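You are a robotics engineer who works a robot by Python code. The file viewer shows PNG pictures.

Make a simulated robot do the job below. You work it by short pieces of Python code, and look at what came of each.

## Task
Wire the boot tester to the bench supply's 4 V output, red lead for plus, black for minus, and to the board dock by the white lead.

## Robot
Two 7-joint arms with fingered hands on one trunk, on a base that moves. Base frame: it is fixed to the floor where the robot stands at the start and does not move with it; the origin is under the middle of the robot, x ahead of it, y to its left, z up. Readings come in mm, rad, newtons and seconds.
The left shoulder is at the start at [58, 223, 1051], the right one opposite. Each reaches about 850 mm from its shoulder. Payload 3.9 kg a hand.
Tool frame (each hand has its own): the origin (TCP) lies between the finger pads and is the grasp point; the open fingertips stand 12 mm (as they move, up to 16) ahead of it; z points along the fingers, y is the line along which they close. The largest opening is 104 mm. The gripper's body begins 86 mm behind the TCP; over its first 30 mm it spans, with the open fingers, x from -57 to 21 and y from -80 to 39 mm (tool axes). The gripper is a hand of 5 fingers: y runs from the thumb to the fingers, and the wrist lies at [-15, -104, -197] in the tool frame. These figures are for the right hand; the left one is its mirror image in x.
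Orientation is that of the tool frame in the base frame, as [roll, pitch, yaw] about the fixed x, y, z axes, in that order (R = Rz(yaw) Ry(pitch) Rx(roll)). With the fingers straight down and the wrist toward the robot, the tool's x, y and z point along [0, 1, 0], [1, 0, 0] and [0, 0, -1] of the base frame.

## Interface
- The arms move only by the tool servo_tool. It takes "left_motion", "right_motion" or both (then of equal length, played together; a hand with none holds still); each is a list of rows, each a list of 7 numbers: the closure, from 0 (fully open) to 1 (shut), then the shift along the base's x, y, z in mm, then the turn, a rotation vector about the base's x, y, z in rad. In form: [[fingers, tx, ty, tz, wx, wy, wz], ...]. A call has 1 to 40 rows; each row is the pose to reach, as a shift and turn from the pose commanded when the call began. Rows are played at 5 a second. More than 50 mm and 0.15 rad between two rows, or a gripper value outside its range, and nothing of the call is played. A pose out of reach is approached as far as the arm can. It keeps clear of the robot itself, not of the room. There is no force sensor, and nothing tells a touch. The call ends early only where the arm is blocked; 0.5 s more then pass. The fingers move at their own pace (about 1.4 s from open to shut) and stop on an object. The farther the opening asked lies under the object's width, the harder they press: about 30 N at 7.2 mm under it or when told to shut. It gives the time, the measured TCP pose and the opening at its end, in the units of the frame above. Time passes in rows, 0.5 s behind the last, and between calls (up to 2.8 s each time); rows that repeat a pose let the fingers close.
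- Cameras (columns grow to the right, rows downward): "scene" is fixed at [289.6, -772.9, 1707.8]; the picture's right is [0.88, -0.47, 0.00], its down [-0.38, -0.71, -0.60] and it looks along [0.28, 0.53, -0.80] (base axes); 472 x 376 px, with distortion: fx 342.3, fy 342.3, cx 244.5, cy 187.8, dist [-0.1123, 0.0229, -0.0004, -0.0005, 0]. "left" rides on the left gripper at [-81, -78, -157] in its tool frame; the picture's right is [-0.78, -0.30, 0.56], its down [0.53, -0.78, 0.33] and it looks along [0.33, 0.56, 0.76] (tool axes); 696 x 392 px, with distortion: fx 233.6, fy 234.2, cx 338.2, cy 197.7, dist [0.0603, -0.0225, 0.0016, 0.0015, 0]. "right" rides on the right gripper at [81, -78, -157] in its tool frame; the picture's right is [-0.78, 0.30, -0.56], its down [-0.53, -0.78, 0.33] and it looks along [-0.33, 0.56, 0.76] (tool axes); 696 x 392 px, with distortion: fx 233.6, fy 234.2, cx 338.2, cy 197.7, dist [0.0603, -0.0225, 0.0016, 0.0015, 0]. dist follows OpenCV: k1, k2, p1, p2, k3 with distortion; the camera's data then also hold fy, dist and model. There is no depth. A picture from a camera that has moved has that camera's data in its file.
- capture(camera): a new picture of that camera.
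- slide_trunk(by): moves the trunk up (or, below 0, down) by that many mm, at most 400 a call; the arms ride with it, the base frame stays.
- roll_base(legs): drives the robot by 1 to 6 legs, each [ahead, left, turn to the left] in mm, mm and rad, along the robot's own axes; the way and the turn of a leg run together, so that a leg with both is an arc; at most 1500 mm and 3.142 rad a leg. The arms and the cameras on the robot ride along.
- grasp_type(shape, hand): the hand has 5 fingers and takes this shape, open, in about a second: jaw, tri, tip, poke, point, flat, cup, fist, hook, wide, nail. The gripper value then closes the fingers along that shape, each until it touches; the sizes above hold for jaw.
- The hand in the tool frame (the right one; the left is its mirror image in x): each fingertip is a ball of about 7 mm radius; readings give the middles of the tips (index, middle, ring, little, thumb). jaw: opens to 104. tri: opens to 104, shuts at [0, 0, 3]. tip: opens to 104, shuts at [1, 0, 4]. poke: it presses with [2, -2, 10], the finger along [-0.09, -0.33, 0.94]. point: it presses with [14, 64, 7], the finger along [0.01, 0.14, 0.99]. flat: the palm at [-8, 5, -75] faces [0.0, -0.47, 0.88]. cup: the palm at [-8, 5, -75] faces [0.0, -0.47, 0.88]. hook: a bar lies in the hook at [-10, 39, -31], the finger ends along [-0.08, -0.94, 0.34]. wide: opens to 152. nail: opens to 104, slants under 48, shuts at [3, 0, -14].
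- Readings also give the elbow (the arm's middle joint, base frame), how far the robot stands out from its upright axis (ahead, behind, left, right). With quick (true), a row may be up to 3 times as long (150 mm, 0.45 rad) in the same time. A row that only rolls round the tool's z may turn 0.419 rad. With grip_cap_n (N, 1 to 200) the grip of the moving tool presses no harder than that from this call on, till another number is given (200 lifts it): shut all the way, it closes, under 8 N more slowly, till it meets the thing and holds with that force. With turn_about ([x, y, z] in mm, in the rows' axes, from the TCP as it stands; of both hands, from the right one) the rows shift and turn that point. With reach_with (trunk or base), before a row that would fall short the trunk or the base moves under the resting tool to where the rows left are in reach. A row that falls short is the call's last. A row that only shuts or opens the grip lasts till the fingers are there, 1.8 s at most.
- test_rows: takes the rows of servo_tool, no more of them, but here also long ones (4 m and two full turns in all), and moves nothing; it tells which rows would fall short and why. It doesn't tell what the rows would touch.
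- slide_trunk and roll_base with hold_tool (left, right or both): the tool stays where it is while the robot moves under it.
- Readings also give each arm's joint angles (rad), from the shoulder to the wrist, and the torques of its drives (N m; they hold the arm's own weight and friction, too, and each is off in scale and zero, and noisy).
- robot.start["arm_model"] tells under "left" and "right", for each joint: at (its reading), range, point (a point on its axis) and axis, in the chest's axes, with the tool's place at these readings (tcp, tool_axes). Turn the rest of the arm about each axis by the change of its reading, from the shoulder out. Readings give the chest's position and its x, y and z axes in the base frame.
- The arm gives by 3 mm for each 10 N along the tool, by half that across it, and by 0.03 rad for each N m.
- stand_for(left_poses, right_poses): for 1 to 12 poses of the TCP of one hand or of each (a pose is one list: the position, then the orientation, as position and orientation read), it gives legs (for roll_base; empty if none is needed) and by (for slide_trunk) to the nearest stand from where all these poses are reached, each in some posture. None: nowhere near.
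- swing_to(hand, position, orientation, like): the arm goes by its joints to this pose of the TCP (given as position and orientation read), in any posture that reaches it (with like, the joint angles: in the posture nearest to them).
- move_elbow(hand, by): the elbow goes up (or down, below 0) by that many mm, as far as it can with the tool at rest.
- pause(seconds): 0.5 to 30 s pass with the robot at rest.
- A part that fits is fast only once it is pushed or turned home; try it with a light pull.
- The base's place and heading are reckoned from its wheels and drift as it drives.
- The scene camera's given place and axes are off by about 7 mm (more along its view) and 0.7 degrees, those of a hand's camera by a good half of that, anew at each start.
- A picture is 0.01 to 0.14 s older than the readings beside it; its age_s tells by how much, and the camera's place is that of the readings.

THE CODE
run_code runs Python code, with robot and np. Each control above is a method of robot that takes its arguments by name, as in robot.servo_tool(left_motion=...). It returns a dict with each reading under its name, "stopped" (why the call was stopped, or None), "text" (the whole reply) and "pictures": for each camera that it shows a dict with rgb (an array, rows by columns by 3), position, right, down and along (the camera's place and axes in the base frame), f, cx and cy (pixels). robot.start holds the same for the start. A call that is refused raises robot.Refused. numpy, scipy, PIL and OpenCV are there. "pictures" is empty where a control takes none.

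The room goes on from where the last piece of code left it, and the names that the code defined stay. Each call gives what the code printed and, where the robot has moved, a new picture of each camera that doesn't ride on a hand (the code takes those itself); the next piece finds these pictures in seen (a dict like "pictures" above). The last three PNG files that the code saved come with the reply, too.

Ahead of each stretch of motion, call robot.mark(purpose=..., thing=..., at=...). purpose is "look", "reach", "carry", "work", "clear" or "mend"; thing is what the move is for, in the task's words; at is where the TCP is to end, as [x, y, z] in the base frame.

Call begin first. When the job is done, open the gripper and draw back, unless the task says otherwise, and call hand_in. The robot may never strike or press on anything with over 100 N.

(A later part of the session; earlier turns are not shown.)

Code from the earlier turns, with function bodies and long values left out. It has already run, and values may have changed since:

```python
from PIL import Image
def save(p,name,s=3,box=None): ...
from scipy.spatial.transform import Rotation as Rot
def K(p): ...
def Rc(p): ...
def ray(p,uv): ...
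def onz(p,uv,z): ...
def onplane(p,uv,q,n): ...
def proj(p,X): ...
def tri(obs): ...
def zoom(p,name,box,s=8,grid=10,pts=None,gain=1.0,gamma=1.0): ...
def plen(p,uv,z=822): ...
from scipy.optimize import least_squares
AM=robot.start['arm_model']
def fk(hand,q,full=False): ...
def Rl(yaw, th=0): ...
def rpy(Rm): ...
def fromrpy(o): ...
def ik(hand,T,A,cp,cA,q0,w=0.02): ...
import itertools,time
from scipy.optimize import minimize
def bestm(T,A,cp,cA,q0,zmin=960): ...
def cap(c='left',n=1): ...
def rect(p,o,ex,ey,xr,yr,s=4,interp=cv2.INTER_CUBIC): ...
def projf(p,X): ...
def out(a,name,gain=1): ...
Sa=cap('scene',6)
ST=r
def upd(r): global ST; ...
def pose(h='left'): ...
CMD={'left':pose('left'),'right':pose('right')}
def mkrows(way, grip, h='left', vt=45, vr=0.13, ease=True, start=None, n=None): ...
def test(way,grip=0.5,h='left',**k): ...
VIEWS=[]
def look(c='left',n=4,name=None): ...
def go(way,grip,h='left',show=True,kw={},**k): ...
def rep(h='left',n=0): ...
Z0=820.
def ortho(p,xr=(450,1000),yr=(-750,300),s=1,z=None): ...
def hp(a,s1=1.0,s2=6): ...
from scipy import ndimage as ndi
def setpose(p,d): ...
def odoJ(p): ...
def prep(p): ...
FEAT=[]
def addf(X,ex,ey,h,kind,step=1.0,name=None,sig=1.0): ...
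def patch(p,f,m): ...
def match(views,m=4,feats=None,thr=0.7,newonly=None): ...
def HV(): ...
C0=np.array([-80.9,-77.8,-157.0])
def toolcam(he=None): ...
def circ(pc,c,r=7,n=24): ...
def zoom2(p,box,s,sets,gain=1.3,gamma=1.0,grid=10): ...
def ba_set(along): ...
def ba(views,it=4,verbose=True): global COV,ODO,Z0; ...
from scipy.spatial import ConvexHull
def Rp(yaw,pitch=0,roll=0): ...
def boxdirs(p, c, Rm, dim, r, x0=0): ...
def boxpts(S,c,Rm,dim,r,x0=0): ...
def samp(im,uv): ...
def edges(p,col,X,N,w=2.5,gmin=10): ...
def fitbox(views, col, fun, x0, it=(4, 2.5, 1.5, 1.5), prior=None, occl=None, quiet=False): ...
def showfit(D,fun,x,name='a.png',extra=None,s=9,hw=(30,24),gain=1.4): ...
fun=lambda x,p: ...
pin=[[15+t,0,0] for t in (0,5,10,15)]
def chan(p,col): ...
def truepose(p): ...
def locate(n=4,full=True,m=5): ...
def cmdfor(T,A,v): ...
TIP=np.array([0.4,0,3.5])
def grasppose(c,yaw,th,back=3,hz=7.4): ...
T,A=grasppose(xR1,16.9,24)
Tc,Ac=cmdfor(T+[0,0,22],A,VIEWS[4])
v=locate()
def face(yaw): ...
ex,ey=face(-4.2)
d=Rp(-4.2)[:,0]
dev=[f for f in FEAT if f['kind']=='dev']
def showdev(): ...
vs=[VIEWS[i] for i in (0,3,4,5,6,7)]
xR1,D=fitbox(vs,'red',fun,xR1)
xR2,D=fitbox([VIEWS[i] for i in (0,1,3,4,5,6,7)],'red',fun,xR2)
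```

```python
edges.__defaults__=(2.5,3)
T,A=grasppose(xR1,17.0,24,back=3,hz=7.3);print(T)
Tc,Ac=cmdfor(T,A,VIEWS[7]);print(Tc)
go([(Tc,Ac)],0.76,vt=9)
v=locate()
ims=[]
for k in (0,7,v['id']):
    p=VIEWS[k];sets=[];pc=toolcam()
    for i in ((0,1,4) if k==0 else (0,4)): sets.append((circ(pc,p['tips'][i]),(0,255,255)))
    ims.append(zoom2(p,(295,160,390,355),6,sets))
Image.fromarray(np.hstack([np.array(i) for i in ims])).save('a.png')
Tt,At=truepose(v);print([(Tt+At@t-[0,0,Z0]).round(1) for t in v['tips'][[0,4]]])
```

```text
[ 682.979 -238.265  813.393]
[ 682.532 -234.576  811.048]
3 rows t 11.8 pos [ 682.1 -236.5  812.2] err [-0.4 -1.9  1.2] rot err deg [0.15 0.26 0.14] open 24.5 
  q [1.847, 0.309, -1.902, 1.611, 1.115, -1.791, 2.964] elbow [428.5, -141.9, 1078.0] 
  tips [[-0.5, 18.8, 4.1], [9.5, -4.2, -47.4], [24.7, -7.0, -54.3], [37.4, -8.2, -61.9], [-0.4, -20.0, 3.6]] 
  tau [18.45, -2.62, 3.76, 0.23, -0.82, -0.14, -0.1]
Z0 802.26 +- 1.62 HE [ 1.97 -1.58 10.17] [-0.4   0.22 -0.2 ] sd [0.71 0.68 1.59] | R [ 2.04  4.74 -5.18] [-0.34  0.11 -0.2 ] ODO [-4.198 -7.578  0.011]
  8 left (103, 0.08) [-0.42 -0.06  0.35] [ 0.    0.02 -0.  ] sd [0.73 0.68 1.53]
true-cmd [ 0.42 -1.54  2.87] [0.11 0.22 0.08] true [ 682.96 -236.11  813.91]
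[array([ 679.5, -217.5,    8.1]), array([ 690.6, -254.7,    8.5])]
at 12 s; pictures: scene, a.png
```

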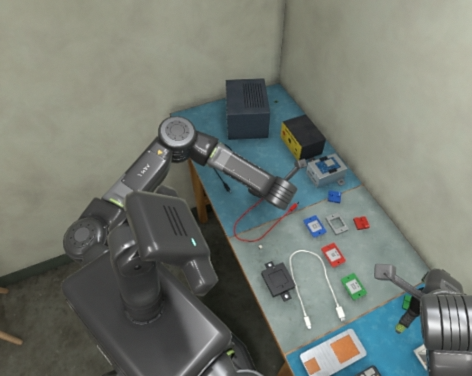

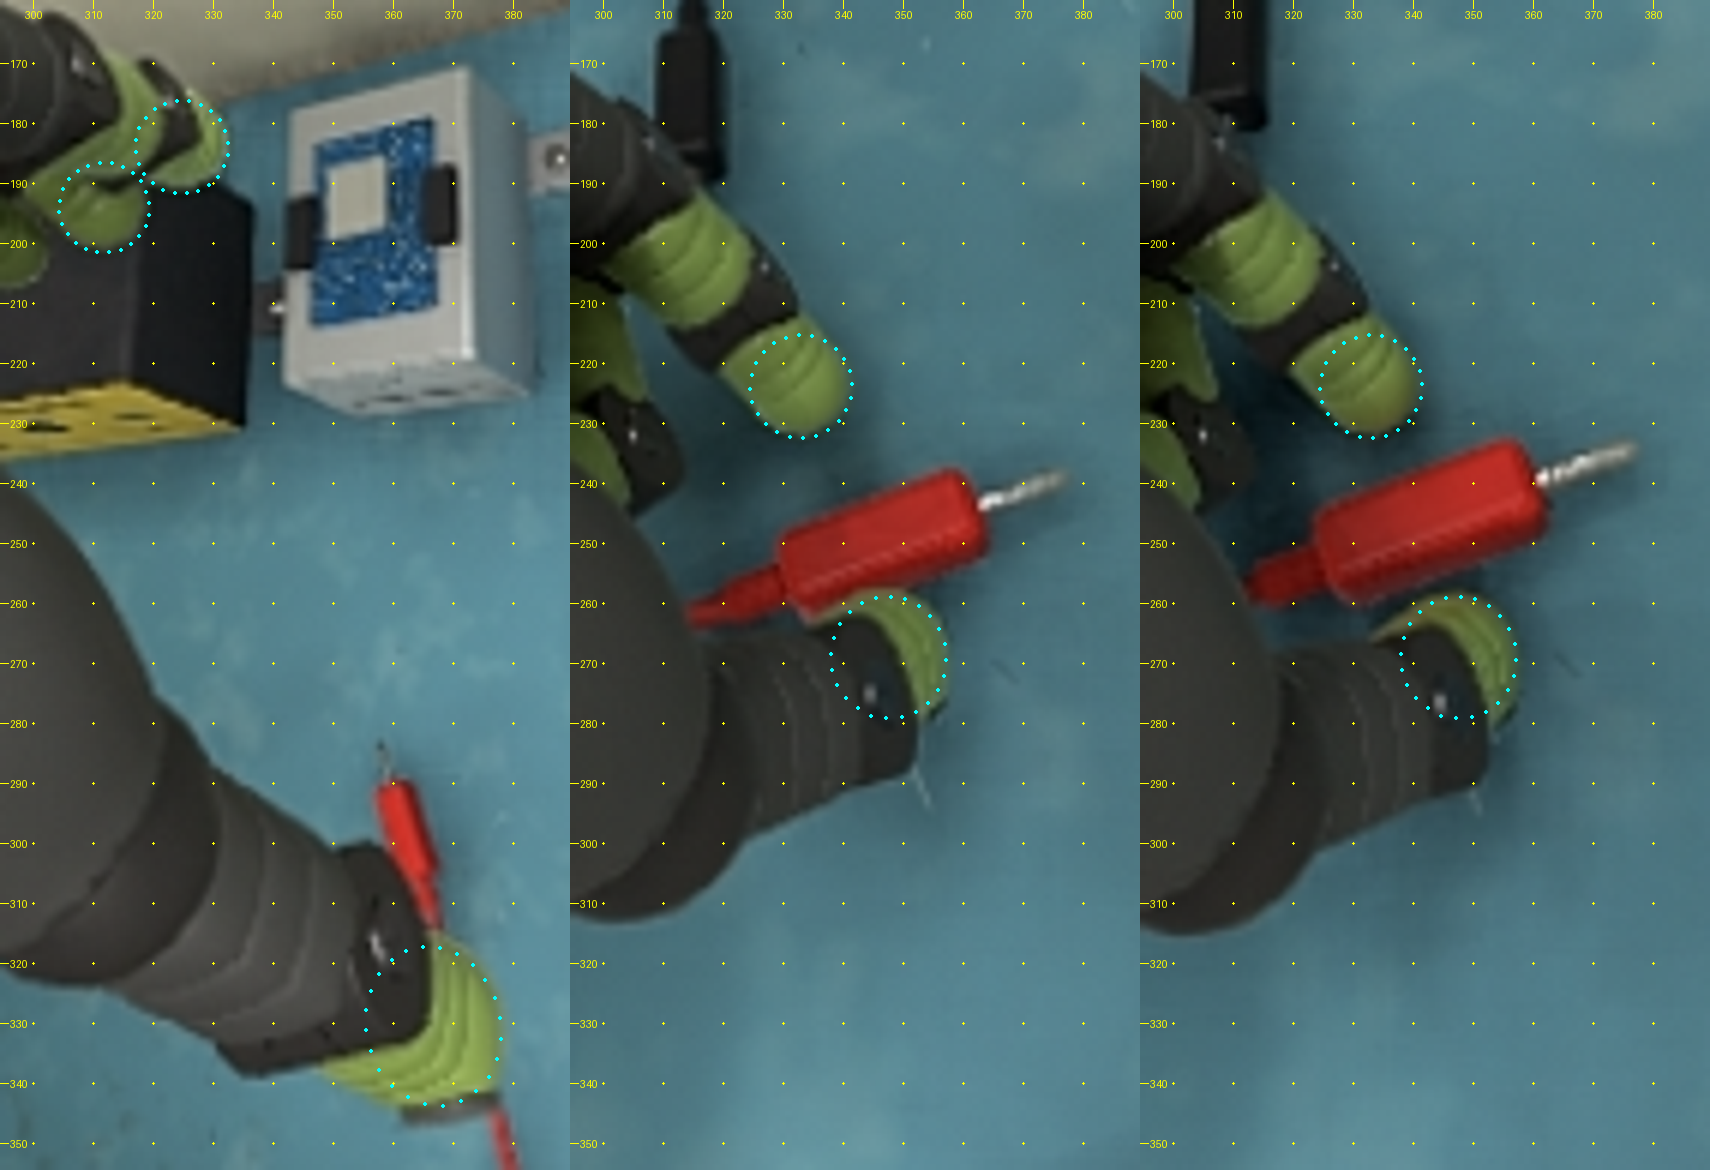

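```python
Tc,Ac=CMD['left']
go([(Tc+[0.3,-1.0,-0.7],Ac)],[0.76,0.84,0.92,1.0,1.0],n=4)
v=locate()
p=v;sets=[];pc=toolcam()
for i in (0,4): sets.append((circ(pc,p['tips'][i]),(0,255,255)))
zoom2(p,(295,200,390,300),10,sets).save('a.png')
Tt,At=truepose(v);print([(Tt+At@t-[0,0,Z0]).round(1) for t in v['tips'][[0,4]]])
```

```text
4 rows t 13.8 pos [ 681.8 -236.8  812.6] err [-1.  -1.2  2.3] rot err deg [0.09 0.06 0.09] open 12.0 
  q [1.847, 0.307, -1.901, 1.611, 1.115, -1.792, 2.964] elbow [430.4, -141.9, 1077.7] 
  tips [[-0.6, 8.7, 3.4], [8.7, -2.0, -57.9], [25.1, -5.8, -63.8], [37.2, -6.2, -69.9], [-0.2, -11.3, 1.0]] 
  tau [18.42, -2.05, 4.18, 0.42, -0.66, -0.12, -0.11]
Z0 802.13 +- 1.6 HE [ 1.83 -1.56 10.32] [-0.42  0.22 -0.23] sd [0.69 0.66 1.57] | R [ 1.98  4.65 -5.14] [-0.33  0.11 -0.22] ODO [-4.383 -7.348  0.01 ]
  9 left (106, 0.08) [-0.22 -0.46 -0.16] [-0.05 -0.04  0.06] sd [0.71 0.66 1.53]
true-cmd [ 0.11 -1.32  3.72] [0.17 0.18 0.03] true [ 682.94 -236.9   814.07]
[array([ 682.2, -228. ,    9.1]), array([ 686.8, -247.5,   11.1])]
at 14 s; pictures: scene, a.png
```

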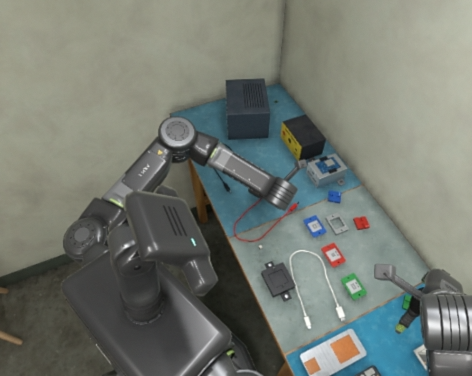

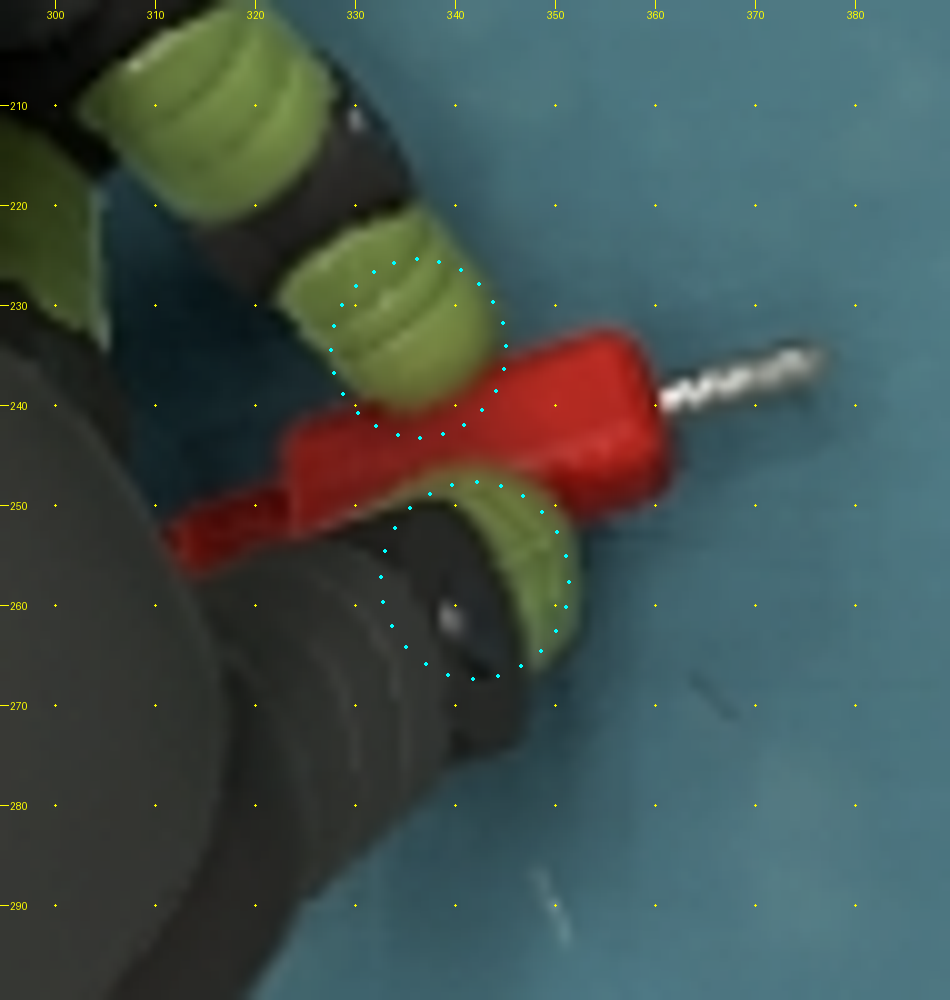

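```python
def locR(n=4,m=5):
    w=look('right',n=n);prep(w);match(HV(),m=m,newonly=[w['id']]);ba(HV(),it=3,verbose=1);return w
w=locR()
DIMB=np.array([29.8,11.9,11.6])
funf=lambda x,p:(np.array([x[0],x[1],Z0+5.8]),Rp(x[2]),DIMB,2.0)
x8,D=fitbox([VIEWS[8]],'red',funf,[686.9,-237,17]);print(x8)
x9,D=fitbox([VIEWS[9]],'red',funf,[686.9,-236,12]);print(x9)
pin=[[15+t,0,0] for t in (0,5,10,14)]
showfit(D,funf,x9,'a.png',pin,s=14,hw=(40,28),gain=1.6)
m=funf(x9,0);Tt,At=truepose(VIEWS[9]);print([((Tt+At@t-m[0])@m[1]).round(1) for t in VIEWS[9]['tips'][[0,4]]])
a=zoom2(VIEWS[1],(0,0,60,40),12,[]);b=zoom2(w,(0,0,60,40),12,[(projf(w,boxpts(boxdirs(w,*m),*m)),(0,255,255))])
Image.fromarray(np.hstack([np.array(a),np.array(b)])).save('b.png')
save(VIEWS[9],'l.png',2)
```

```text
Z0 802.01 +- 1.54 HE [ 1.74 -1.43 10.35] [-0.41  0.23 -0.21] sd [0.67 0.65 1.51] | R [ 1.67  4.15 -5.3 ] [-0.34  0.08 -0.2 ] ODO [-4.61  -7.694  0.01 ]
  10 right (109, 0.07) [0.22 0.95 0.09] [0.06 0.04 0.01] sd [1.31 0.79 1.49]
n [28] med 0.24 sd [0.15 0.18 1.4 ]
[ 687.24  -237.072   19.925]
n [22] med 0.22 sd [0.21 0.3  2.15]
[ 686.708 -237.344   17.902]
[array([-1.4, 10.3,  3.4]), array([-3. , -9.7,  5.4])]
at 14 s; pictures: a.png, b.png, l.png
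```

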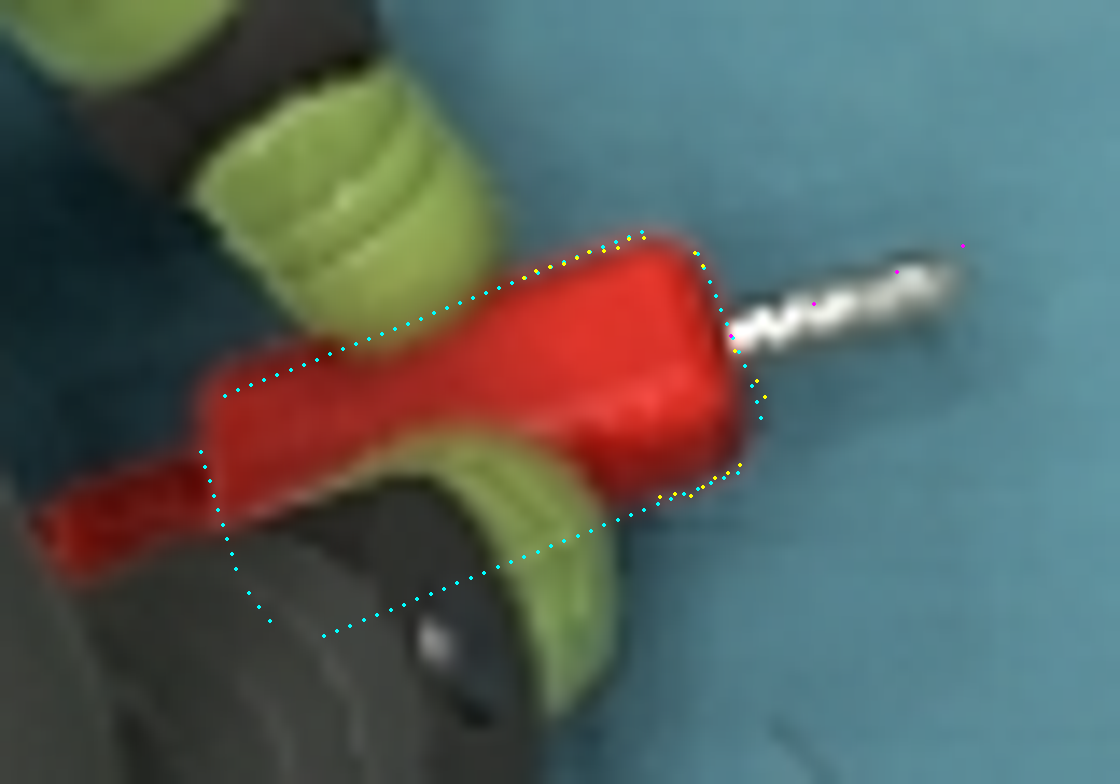

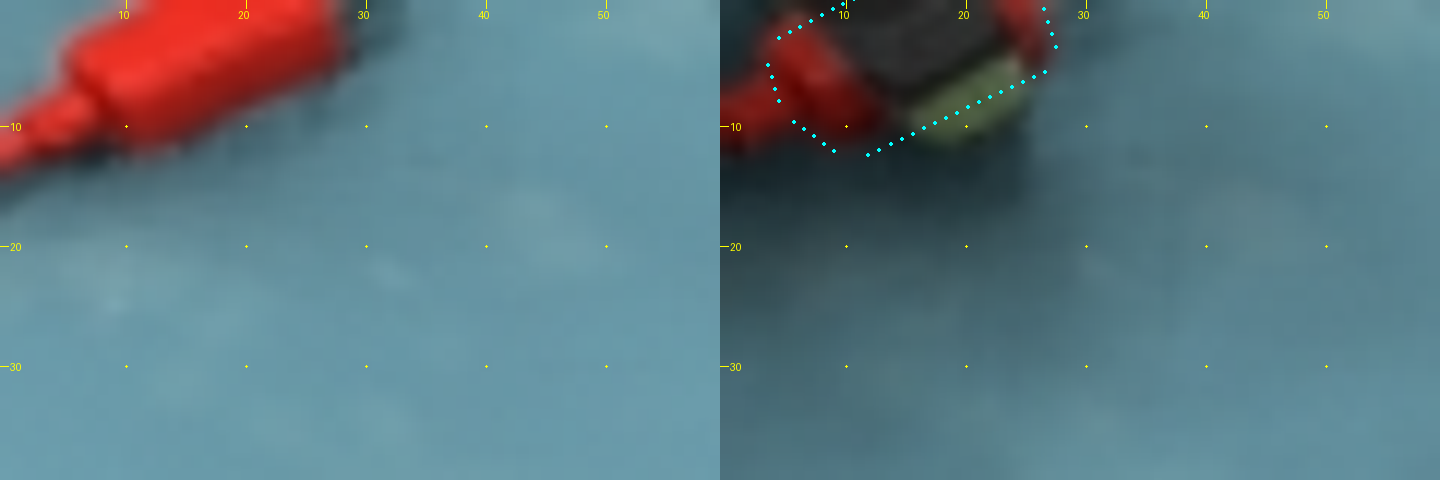

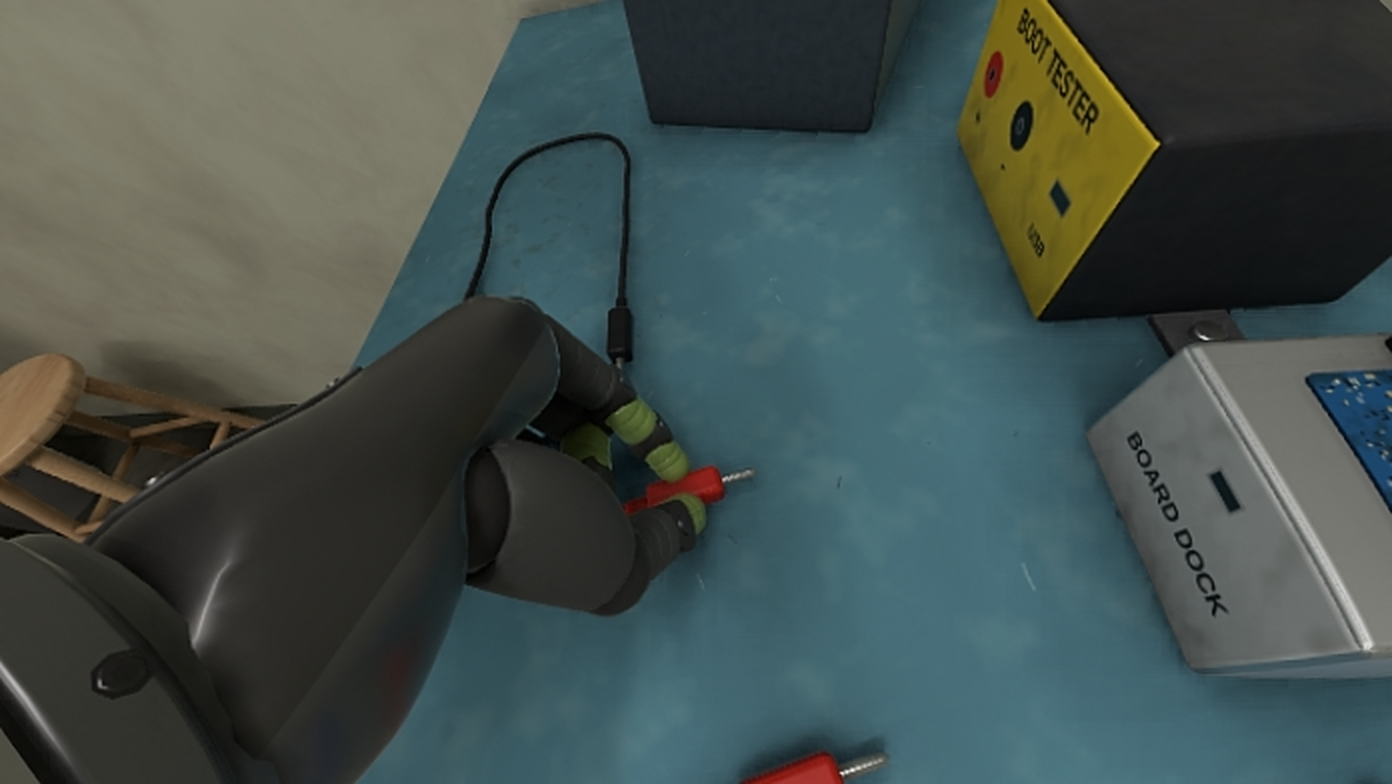

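```python
print('poster',[onz(VIEWS[1],u,Z0).round() for u in [(308,270),(358,216),(398,390)]], tri([(VIEWS[6],np.array((532,164.)))]+[(VIEWS[6],np.array((532,164.)))][:0]+[(Sa,np.array((472,316.)))]))
print('white',[onz(VIEWS[1],u,Z0+4).round(1) for u in [(114,273),(192.5,240)]])
Mx=np.diag([-1,1,1.])
CR0=Mx@C0; RTR=np.stack([[-0.777,0.296,-0.556],[-0.534,-0.777,0.332],[-0.334,0.555,0.762]],1);RTR=Rot.from_matrix(RTR).as_matrix()
SPH=np.array([[0,0,0,14],[-20,8,-5,16],[-40,10,-15,16],[-5,30,-30,22],[-35,28,-40,22],[0,-25,-30,18],[0,-35,-65,24],[-5,10,-75,32],[-32,5,-85,30],[-15,-25,-110,42],[-15,-60,-140,45],[-15,-104,-197,60],[81,-78,-157,28],[45,-85,-165,20]],float)
def sph(T,A,hand,el=None):
    c=SPH[:,:3]@(Mx if hand=='left' else np.eye(3));P=np.c_[T+c@A.T,SPH[:,3]]
    if el is not None: P=np.vstack([P]+[np.r_[P[11,:3]+(el-P[11,:3])*t,55] for t in (.2,.4,.6,.8,1.)])
    return P
cp=np.array(ST['chest position']);cA=np.array(ST['chest axes']).T
qL=np.array(ST['left_joint angles'])
LK={'R1':([683,-237,814],Rl(17,24)),'R2':([710,-326,813],Rl(17,24)),'R2u':([700,-310,870],Rl(15,24)),'Tu':([780,-143,848],Rl(-4,24)),'Tr':([820,-58,848],Rl(-4,24)),'B1':([655,-150,813],Rl(-90,24))}
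LS=[]
for k,(T,A) in LK.items():
    q,e,m,el=bestm(T,A,cp,cA,qL);LS.append(sph(np.array(T,float),A,'left',el));print(k,q.round(2),el.round())
LS=np.vstack(LS)
TG=np.array([[835,-60,846],[830,-147,846],[720,-130,850],[730,-300,860],[660,-60,860]],float)
lo,hi=np.array(AM['right']['range']).T
cam0=dict(VIEWS[1]);free=ndi.distance_transform_edt(np.pad(VIEWS[1]['mfree'],1))[1:-1,1:-1]
def rcam(T,A):
    p=dict(cam0);p['position']=T+A@CR0;p['right'],p['down'],p['along']=(A@RTR).T;return p
def evalR(q,det=False):
    t,a,P=fk('right',q,True);T=cA@t+cp;A=cA@a;el=cA@P[3]+cp;S_=sph(T,A,'right',el);p=rcam(T,A)
    cl=(np.linalg.norm(S_[:,None,:3]-LS[None,:,:3],axis=2)-S_[:,None,3]-LS[None,:,3]).min()
    low=(S_[:,2]-S_[:,3]).min();wall=(S_[:,0]+S_[:,3]).max()
    post=np.max(np.minimum(S_[:,0]+S_[:,3]-740,-740-(S_[:,1]-S_[:,3])))
    c=(TG-p['position'])@Rc(p);pen=0
    pen+=np.maximum(0,np.hypot(c[:,0],c[:,1])/np.maximum(c[:,2],1)-1.5).clip(0,50).sum()
    if pen>0: return 100+pen
    uv=projf(p,TG);uvc=np.clip(uv,0,[695,391]);fr=ndi.map_coordinates(free,[uvc[:,1],uvc[:,0]],order=1)-np.abs(uv-uvc).sum(1)
    lr=Rl(-4,24)@(-C0);lr/=np.linalg.norm(lr)
    res=1/np.linalg.norm(projf(p,TG+lr)-uv,axis=1)
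    m=np.minimum(q-lo,hi-q).min()
    pen=(np.maximum(0,18-fr).sum()/10+max(0,40-cl)/10+max(0,860-low)/10+max(0,wall-880)/10+max(0,post)/10+max(0,0.25-m)*10+max(0,p['position'][0]-740)/20)
    if det: print('T',T.round(),'rpy',np.round(rpy(A),2),'cam',p['position'].round(),'el',el.round(),'cl',cl.round(),'low',low.round(),'res',res.round(2),'uv',uv.round().tolist(),'q',q.round(2));return T,A
    return res[[0,1,2]].mean()+pen
qR=np.array(ST['right_joint angles']);rng=np.random.default_rng(0)
t0=time.time();c=[]
while time.time()-t0<25:
    q=np.clip(qR+rng.normal(size=7)*[.5,.5,.7,.6,1.2,1.2,1.5],lo+.2,hi-.2);c.append((evalR(q),q))
c.sort(key=lambda x:x[0]);sol=[]
for s,q in c[:10]:
    o=minimize(evalR,q,method='Nelder-Mead',options=dict(maxfev=1500,adaptive=True));sol.append((o.fun,o.x))
    if time.time()-t0>100:break
sol.sort(key=lambda x:x[0])
for s,q in sol[:6]: print(round(s,2),end=' ');evalR(q,True)
```

```text
poster [array([ 754., -843.,  802.]), array([ 946., -854.,  802.]), array([  732., -1154.,   802.])] (array([ 801.2, -805.3, 1067.7]), [[-2.8, 18.8], [5.8, -21.7]])
white [array([ 556.2, -641.1,  806. ]), array([ 645.3, -664.7,  806. ])]
R1 [ 1.78  0.31 -1.82  1.59  1.05 -1.85  2.92] [ 431. -141. 1058.]
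R2 [ 1.79  0.04 -1.84  1.38  1.14 -1.86  2.98] [ 471. -221. 1061.]
R2u [ 2.05  0.07 -1.99  1.5   1.38 -1.74  2.97] [ 454. -213. 1141.]
Tu [ 1.92  0.39 -1.97  1.29  1.05 -1.33  2.34] [ 411. -120. 1096.]
Tr [ 1.85  0.35 -1.97  0.9   1.12 -1.14  2.04] [ 422. -130. 1077.]
B1 [ 2.19  0.81 -2.5   1.55 -0.51  0.38  2.87] [ 289.  -37. 1138.]
1.15 T [ 700. -543. 1056.] rpy [1.51 0.66 2.61] cam [ 614. -668.  937.] el [ 492. -984.  916.] cl 49.0 low 861.0 res [1.28 1.1  1.06 0.75 1.18] uv [[56.0, 294.0], [51.0, 314.0], [23.0, 242.0], [17.0, 290.0], [23.0, 193.0]] q [ 0.66  1.09 -0.5   2.01  0.29  0.61  0.32]
1.16 T [ 740. -573. 1060.] rpy [1.24 1.02 2.07] cam [ 662. -688.  926.] el [ 480. -996.  922.] cl 79.0 low 867.0 res [1.29 1.11 1.09 0.76 1.22] uv [[54.0, 120.0], [42.0, 130.0], [57.0, 54.0], [34.0, 77.0], [80.0, 17.0]] q [ 0.58  1.13 -0.36  2.01  0.16  0.51  0.01]
1.25 T [ 732. -495. 1064.] rpy [1.71 0.36 2.71] cam [ 610. -622.  984.] el [ 530. -956.  929.] cl 41.0 low 874.0 res [1.43 1.22 1.11 0.77 1.23] uv [[103.0, 304.0], [103.0, 328.0], [40.0, 274.0], [39.0, 339.0], [17.0, 224.0]] q [ 0.94  1.02 -0.73  1.99 -2.61 -0.3  -2.73]
1.31 T [ 417. -463.  942.] rpy [-2.72 -0.4   2.9 ] cam [ 409. -468. 1135.] el [ 577. -782. 1236.] cl 40.0 low 920.0 res [1.35 1.23 1.36 1.15 1.42] uv [[670.0, 61.0], [670.0, 108.0], [602.0, 74.0], [612.0, 185.0], [572.0, 17.0]] q [ 2.43  0.45 -1.94  2.17 -0.77  0.84 -2.71]
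1.35 T [ 604. -531.  895.] rpy [-2.02  0.11 -0.03] cam [ 696. -642. 1024.] el [ 557. -931.  941.] cl 40.0 low 860.0 res [1.36 1.23 1.46 1.31 1.59] uv [[17.0, 340.0], [20.0, 316.0], [112.0, 343.0], [122.0, 293.0], [142.0, 372.0]] q [ 1.1   0.95 -0.7   2.26 -1.53  1.57 -0.01]
1.35 T [ 604. -530.  907.] rpy [-2.09 -0.43  0.85] cam [ 685. -586. 1073.] el [ 550. -968. 1033.] cl 40.0 low 866.0 res [1.36 1.25 1.44 1.65 1.43] uv [[28.0, 25.0], [64.0, 17.0], [73.0, 109.0], [155.0, 94.0], [47.0, 153.0]] q [ 1.6   1.15 -1.33  2.17 -1.38  1.14 -1.17]
at 14 s; pictures: none, as the robot has not moved
```

```python
def ev2(q):
    s=evalR(q)
    if s>50: return s
    t,a,P=fk('right',q,True);T=cA@t+cp;A=cA@a;el=cA@P[3]+cp;c=T+A@CR0
    return s+max(0,700-c[0])/100+max(0,970-el[2])/100+0.03*np.linalg.norm(q-qR)+max(0,c[2]-1000)/400
t0=time.time();starts=[q for s,q in sol[:6]]+[q for s,q in c[10:30]];sol2=[]
for q in starts:
    o=minimize(ev2,q,method='Nelder-Mead',options=dict(maxfev=1500,adaptive=True))
    o=minimize(ev2,o.x,method='Nelder-Mead',options=dict(maxfev=1500,adaptive=True));sol2.append((o.fun,o.x))
    if time.time()-t0>90:break
sol2.sort(key=lambda x:x[0])
for s,q in sol2[:7]: print(round(s,2),end=' ');evalR(q,True)
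```

```text
1.31 T [ 671. -560. 1046.] rpy [-0.19  0.95  0.78] cam [ 699. -682.  899.] el [  487. -1011.   975.] cl 40.0 low 871.0 res [1.31 1.14 1.18 0.8  1.41] uv [[51.0, 47.0], [35.0, 46.0], [121.0, 19.0], [100.0, 19.0], [165.0, 17.0]] q [ 0.85  1.29 -0.86  2.03  0.34  0.82 -0.96]
1.48 T [ 619. -536.  896.] rpy [-1.98  0.27 -0.03] cam [ 729. -652. 1003.] el [ 556. -955.  993.] cl 41.0 low 860.0 res [1.4  1.26 1.54 1.32 1.72] uv [[18.0, 355.0], [18.0, 335.0], [119.0, 346.0], [128.0, 305.0], [153.0, 366.0]] q [ 1.34  1.08 -1.03  2.11 -1.28  1.37 -0.14]
1.48 T [ 600. -540.  895.] rpy [-1.99  0.28 -0.08] cam [ 706. -661. 1002.] el [ 547. -957.  970.] cl 49.0 low 860.0 res [1.41 1.26 1.52 1.27 1.72] uv [[21.0, 361.0], [17.0, 341.0], [118.0, 350.0], [118.0, 311.0], [155.0, 368.0]] q [ 1.18  1.07 -0.84  2.21 -1.34  1.42 -0.01]
1.49 T [ 602. -529.  895.] rpy [-2.01  0.26 -0.14] cam [ 700. -653. 1006.] el [ 555. -963. 1054.] cl 40.0 low 860.0 res [1.38 1.25 1.54 1.3  1.73] uv [[41.0, 369.0], [37.0, 348.0], [135.0, 355.0], [133.0, 314.0], [171.0, 374.0]] q [ 1.76  1.13 -1.52  2.22 -1.26  1.14  0.02]
1.54 T [ 595. -524.  907.] rpy [-1.89 -0.34  0.67] cam [ 700. -600. 1050.] el [ 544. -969.  993.] cl 40.0 low 860.0 res [1.36 1.24 1.49 1.52 1.57] uv [[17.0, 47.0], [44.0, 32.0], [81.0, 125.0], [144.0, 99.0], [73.0, 170.0]] q [ 1.31  1.13 -1.04  2.16 -1.33  1.17 -1.06]
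1.56 T [ 626. -535.  899.] rpy [-2.13 -0.43  0.82] cam [ 700. -589. 1068.] el [ 551. -966. 1030.] cl 40.0 low 860.0 res [1.34 1.25 1.4  1.64 1.38] uv [[17.0, 58.0], [53.0, 51.0], [63.0, 140.0], [145.0, 125.0], [35.0, 184.0]] q [ 1.58  1.14 -1.32  2.13 -1.44  1.15 -1.17]
1.57 T [ 709. -608. 1125.] rpy [0.3  1.22 1.24] cam [ 692. -745.  990.] el [  471. -1020.   970.] cl 118.0 low 915.0 res [1.51 1.32 1.34 0.98 1.53] uv [[54.0, 79.0], [34.0, 76.0], [89.0, 28.0], [49.0, 17.0], [128.0, 17.0]] q [ 0.61  1.28 -0.21  1.98 -0.02  0.74  0.01]
at 14 s; pictures: none, as the robot has not moved
```

```python
robot.mark(purpose='carry',thing='red lead',at=[808,-57,848])
Tc,Ac=CMD['left']
go([(Tc+[3,3,28],Ac)],1.0,vt=10)
v=locate()
a=zoom2(VIEWS[9],(305,215,385,280),9,[]);b=zoom2(v,(305,215,385,280),9,[])
Image.fromarray(np.hstack([np.array(a),np.array(b)])).save('a.png')
TO=np.array([597,-533,912.]);AO=fromrpy([-1.89,-0.34,0.67])
CMD['right']=pose('right')
test([([640,-640,1020],Rot.from_rotvec(0.5*Rot.from_matrix(AO@CMD['right'][1].T).as_rotvec()).as_matrix()@CMD['right'][1]),(TO,AO)],0.9,'right')
print(projf(rcam(TO,AO),TG).round())
```

```text
3 rows t 15.5 pos [ 684.9 -233.1  840.7] err [-0.9 -0.5  2.4] rot err deg [0.09 0.06 0.09] open 12.0 
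  q [1.885, 0.319, -1.868, 1.607, 1.138, -1.82, 2.92] elbow [429.3, -138.0, 1088.5] 
  tips [[-0.6, 8.7, 3.4], [8.4, -1.1, -58.1], [25.1, -4.0, -64.9], [37.3, -5.9, -70.0], [-0.2, -11.3, 1.0]] 
  tau [18.2, -2.51, 4.61, 0.07, -0.85, -0.12, -0.13]
Z0 802.12 +- 1.53 HE [ 1.7  -1.38 10.33] [-0.41  0.22 -0.21] sd [0.66 0.64 1.5 ] | R [ 1.63  4.14 -5.32] [-0.33  0.08 -0.21] ODO [-4.688 -7.801  0.01 ]
  11 left (106, 0.09) [ 0.35 -0.19 -0.36] [-0.01  0.02 -0.03] sd [0.68 0.65 1.46]
true-cmd [ 0.84 -0.66  2.98] [0.14 0.18 0.05] true [ 686.67 -233.24  841.33]
14 rows: every row is in reach
right fingertips at the last pose, as now bent (base frame): [[624.0, -530.0, 863.0], [612.0, -539.0, 856.0], [601.0, -552.0, 852.0], [599.0, -576.0, 854.0], [568.0, -528.0, 966.0]]
[[ 22.  50.]
 [ 49.  36.]
 [ 85. 126.]
 [146. 102.]
 [ 77. 169.]]
at 15 s; pictures: scene, a.png
```

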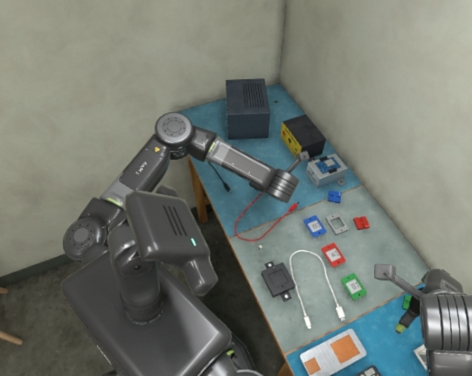

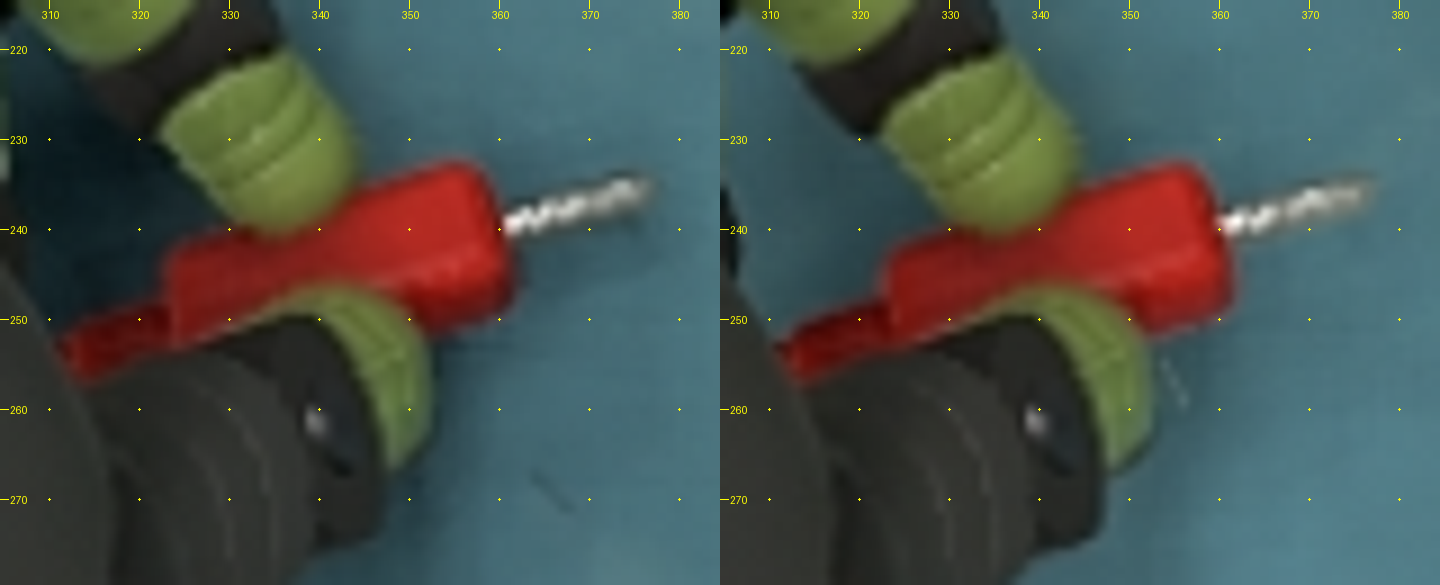

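```python
def go2(wl,gl,wr,gr,**k):
    n=max(len(mkrows(wl,gl,'left',**k)),len(mkrows(wr,gr,'right',**k)))
    a=mkrows(wl,gl,'left',n=n,**k);b=mkrows(wr,gr,'right',n=n,**k);assert len(a)==len(b)
    t=robot.test_rows(left_motion=a,right_motion=b)
    if 'every row is in reach' not in t['text']: print(t['text']);return
    r=upd(robot.servo_tool(left_motion=a,right_motion=b))
    CMD['left']=(np.array(wl[-1][0],float),wl[-1][1]);CMD['right']=(np.array(wr[-1][0],float),wr[-1][1])
    if r['stopped']: print('STOPPED',r['stopped'])
    rep('left',n);rep('right',n)
def slerp(A,B,t): return Rot.from_rotvec(t*Rot.from_matrix(B@A.T).as_rotvec()).as_matrix()@A
go2([([725,-150,872],Rl(6,24)),([768,-62,850],Rl(-2,24))],1.0,[([640,-640,1020],slerp(CMD['right'][1],AO,.5)),(TO,AO)],[0,0.5,0.88])
v=locate();w=locR()
save(v,'l.png',2);save(w,'r.png',2)
```

```text
14 rows t 19.4 pos [767.1 -62.8 851.1] err [-0.9 -0.8  1.1] rot err deg [0.14 0.16 0.19] open 11.7 
  q [1.89, 0.536, -1.916, 1.255, 1.007, -1.285, 2.211] elbow [382.0, -86.3, 1086.2] 
  tips [[-1.3, 10.5, 3.1], [8.4, -1.1, -58.1], [25.2, -3.8, -65.2], [37.3, -5.9, -70.0], [-1.3, -10.3, 1.7]] 
  tau [20.06, -3.46, 4.64, 0.43, -0.96, 0.29, -0.01]
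14 rows t 19.4 pos [ 597.5 -533.9  913.8] err [ 0.5 -0.9  1.8] rot err deg [-0.1  -0.3   0.25] open 12.4 
  q [1.267, 1.147, -0.969, 2.169, -1.314, 1.21, -1.077] elbow [537.2, -974.8, 991.9] 
  tips [[6.2, 13.2, 4.0], [-11.1, 14.5, 4.3], [-27.6, 13.0, 0.5], [-42.7, 17.0, -11.8], [0.1, -14.2, 2.8]] 
  tau [10.19, 3.91, 5.78, 1.13, 0.34, -0.65, 0.16]
Z0 801.26 +- 1.48 HE [ 1.91 -1.37 11.08] [-0.45  0.17 -0.29] sd [0.65 0.63 1.44] | R [ 1.63  4.05 -4.41] [-0.28  0.04 -0.28] ODO [-5.554 -7.864  0.011]
  12 left (40, 0.13) [ 0.62 -0.32  0.53] [-0.04  0.02  0.02] sd [0.74 0.7  1.45]
true-cmd [-0.12 -0.73  1.94] [0.07 0.28 0.26] true [767.88 -62.73 851.94]
Z0 798.64 +- 0.86 HE [ 2.67 -0.67 13.47] [-0.44  0.19 -0.27] sd [0.47 0.44 0.98] | R [ 0.1   4.4  -2.48] [-0.28  0.05 -0.25] ODO [-5.752 -7.502  0.011]
  13 right (96, 0.13) [-0.11  0.07  0.15] [-0.06 -0.   -0.04] sd [0.52 0.67 0.87]
at 19 s; pictures: scene, l.png, r.png
```

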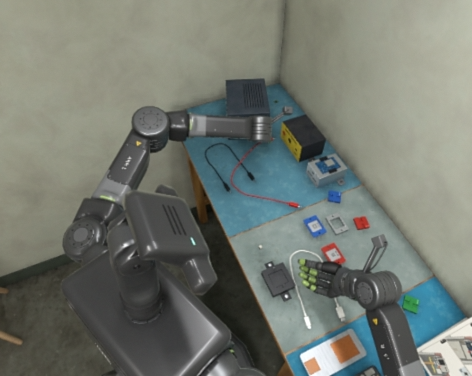

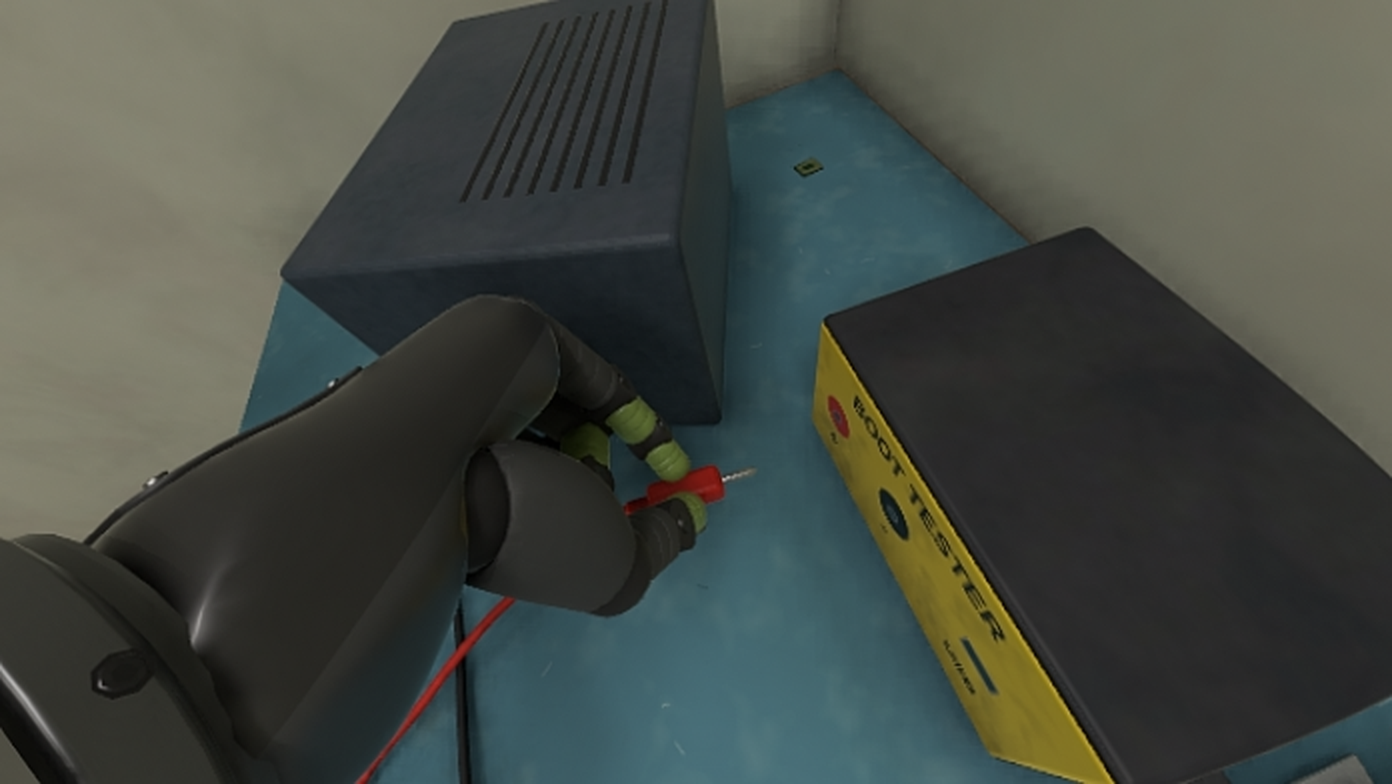

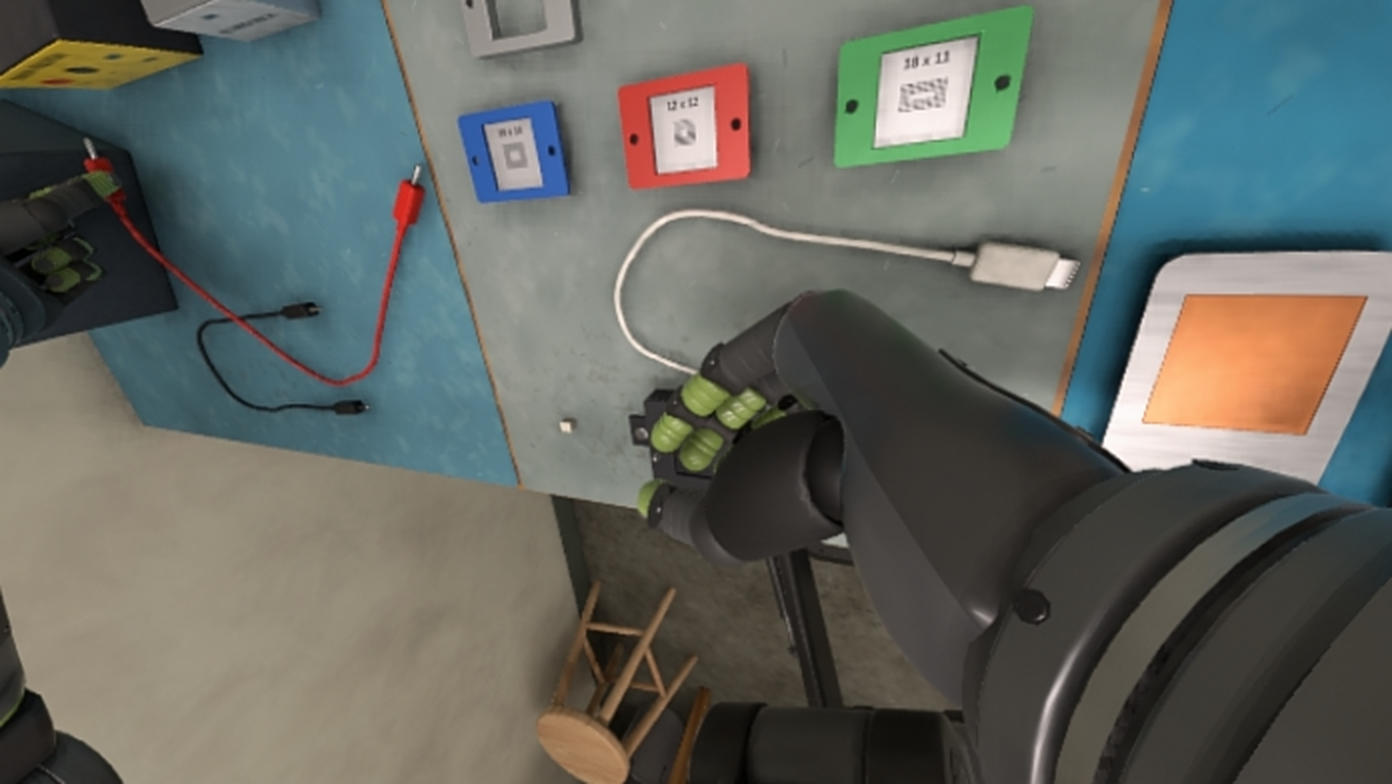

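```python
match(HV(),m=3);ba(HV())
zoom(w,'a.png',(0,10,110,125),10,gain=1.5,gamma=0.8)
zoom(v,'b.png',(310,175,450,280),9,gain=1.3)
showdev()
```

```text
Z0 798.59 +- 0.86 HE [ 2.73 -0.67 13.51] [-0.46  0.17 -0.3 ] sd [0.47 0.44 0.98] | R [ 0.38  4.18 -2.22] [-0.29  0.03 -0.28] ODO [-5.797 -7.645  0.011]
  0 left (143, 0.09) [-0.44  0.15  0.05] [-0.03 -0.01 -0.05] sd [0.47 0.49 1.07]
  1 right (105, 0.08) [-0.14 -1.21 -0.23] [-0.03  0.04 -0.01] sd [0.84 0.65 0.94]
  3 left (84, 0.1) [ 0.35 -0.01 -0.43] [-0.06  0.02  0.06] sd [0.46 0.52 1.03]
  4 left (125, 0.1) [-0.04  0.9   0.76] [-0.01  0.04  0.04] sd [0.51 0.43 0.95]
  5 left (138, 0.09) [ 0.26 -0.06 -0.12] [-0.11  0.02  0.  ] sd [0.69 0.69 1.  ]
  6 right (118, 0.07) [-0.27  0.04  0.21] [-0.08 -0.01  0.02] sd [0.85 0.65 0.99]
  7 left (111, 0.08) [ 0.36 -0.25 -0.38] [ 0.04  0.07 -0.06] sd [0.5  0.41 0.92]
  8 left (113, 0.07) [-0.51  0.15  0.27] [ 0.03  0.04 -0.  ] sd [0.5  0.4  0.92]
  9 left (116, 0.08) [-0.37 -0.38 -0.3 ] [-0.03 -0.03  0.08] sd [0.5  0.4  0.92]
  10 right (108, 0.08) [0.31 1.02 0.14] [0.05 0.05 0.02] sd [0.84 0.64 0.93]
  11 left (114, 0.11) [ 0.19 -0.18 -0.5 ] [ 0.01  0.01 -0.04] sd [0.5  0.41 0.92]
  12 left (43, 0.08) [ 0.44 -0.31  0.51] [-0.04  0.03  0.  ] sd [0.54 0.52 0.96]
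  13 right (105, 0.11) [-0.12  0.16  0.02] [-0.04 -0.01 -0.03] sd [0.52 0.67 0.87]
Tred [839.75 -58.79 842.03] h 43.44 8 {8: 0.12, 5: 0.1, 6: 0.12, 7: 0.12, 9: 0.09, 11: 0.08, 12: 0.04}
Tblk [ 837.31 -100.04  842.18] h 43.59 8 {8: 0.02, 4: 0.06, 5: 0.03, 6: 0.04, 7: 0.03, 9: 0.01, 11: 0.03, 12: 0.03}
Tusb [ 834.23 -145.47  841.59] h 43.0 8 {8: 0.05, 4: 0.09, 5: 0.11, 6: 0.14, 7: 0.01, 9: 0.05, 11: 0.05, 12: 0.03}
Dport [ 827.61 -257.75  841.73] h 43.14 8 {8: 0.08, 4: 0.11, 5: 0.11, 6: 0.18, 7: 0.04, 9: 0.09, 11: 0.05, 13: 0.07}
Ttxt [839.05 -73.35 867.54] h 68.95 12 {12: 0.07, 4: 0.41, 5: 0.17, 6: 0.19, 7: 0.13, 8: 0.1, 9: 0.13, 11: 0.04}
Ttxt [837.88 -92.38 866.97] h 68.38 8 {8: 0.05, 4: 0.09, 5: 0.32, 6: 0.03, 7: 0.07, 9: 0.07, 11: 0.01, 12: 0.07}
Ttxt [ 836.72 -111.9   866.94] h 68.35 8 {8: 0.05, 4: 0.06, 6: 0.03, 7: 0.02, 9: 0.04, 11: 0.05, 12: 0.02}
Ttxt [ 835.49 -131.82  866.78] h 68.19 8 {8: 0.08, 4: 0.2, 5: 0.25, 6: 0.08, 7: 0.04, 9: 0.05, 11: 0.05, 12: 0.04}
Ttxt [ 834.54 -145.32  821.54] h 22.95 8 {8: 0.09, 4: 0.33, 5: 0.25, 6: 0.04, 7: 0.15, 9: 0.02, 11: 0.1, 12: 0.04}
Dtxt [ 828.99 -241.74  824.12] h 25.54 8 {8: 0.09, 4: 0.1, 5: 0.04, 7: 0.07, 9: 0.03, 11: 0.03}
Dtxt [ 827.66 -257.61  823.83] h 25.24 8 {8: 0.04, 4: 0.14, 5: 0.27, 6: 0.47, 7: 0.06, 9: 0.13, 11: 0.02}
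Dtxt [ 826.91 -273.58  823.76] h 25.17 8 {8: 0.08, 4: 0.07, 5: 0.29, 6: 0.12, 7: 0.09, 9: 0.11, 11: 0.09, 13: 0.35}
Dpcb [ 855.06 -248.36  852.15] h 53.56 11 {11: 0.06, 3: 0.18, 4: 0.19, 5: 0.88, 7: 0.21}
Dpcb [ 854.55 -268.8   852.54] h 53.95 11 {11: 0.12, 3: 0.38, 4: 0.05, 5: 0.39, 7: 0.04}
Dpcb [ 872.3  -274.67  854.02] h 55.43 4 {4: 0.04, 0: 0.03, 3: 0.08}
Dpcb [ 897.07 -276.46  854.19] h 55.6 4 {4: 0.07, 3: 0.07, 5: 0.15}
Dpcb [ 863.4  -259.82  853.75] h 55.16 11 {11: 0.06, 3: 0.17, 4: 0.04, 5: 0.29, 7: 0.05}
at 19 s; pictures: a.png, b.png
```

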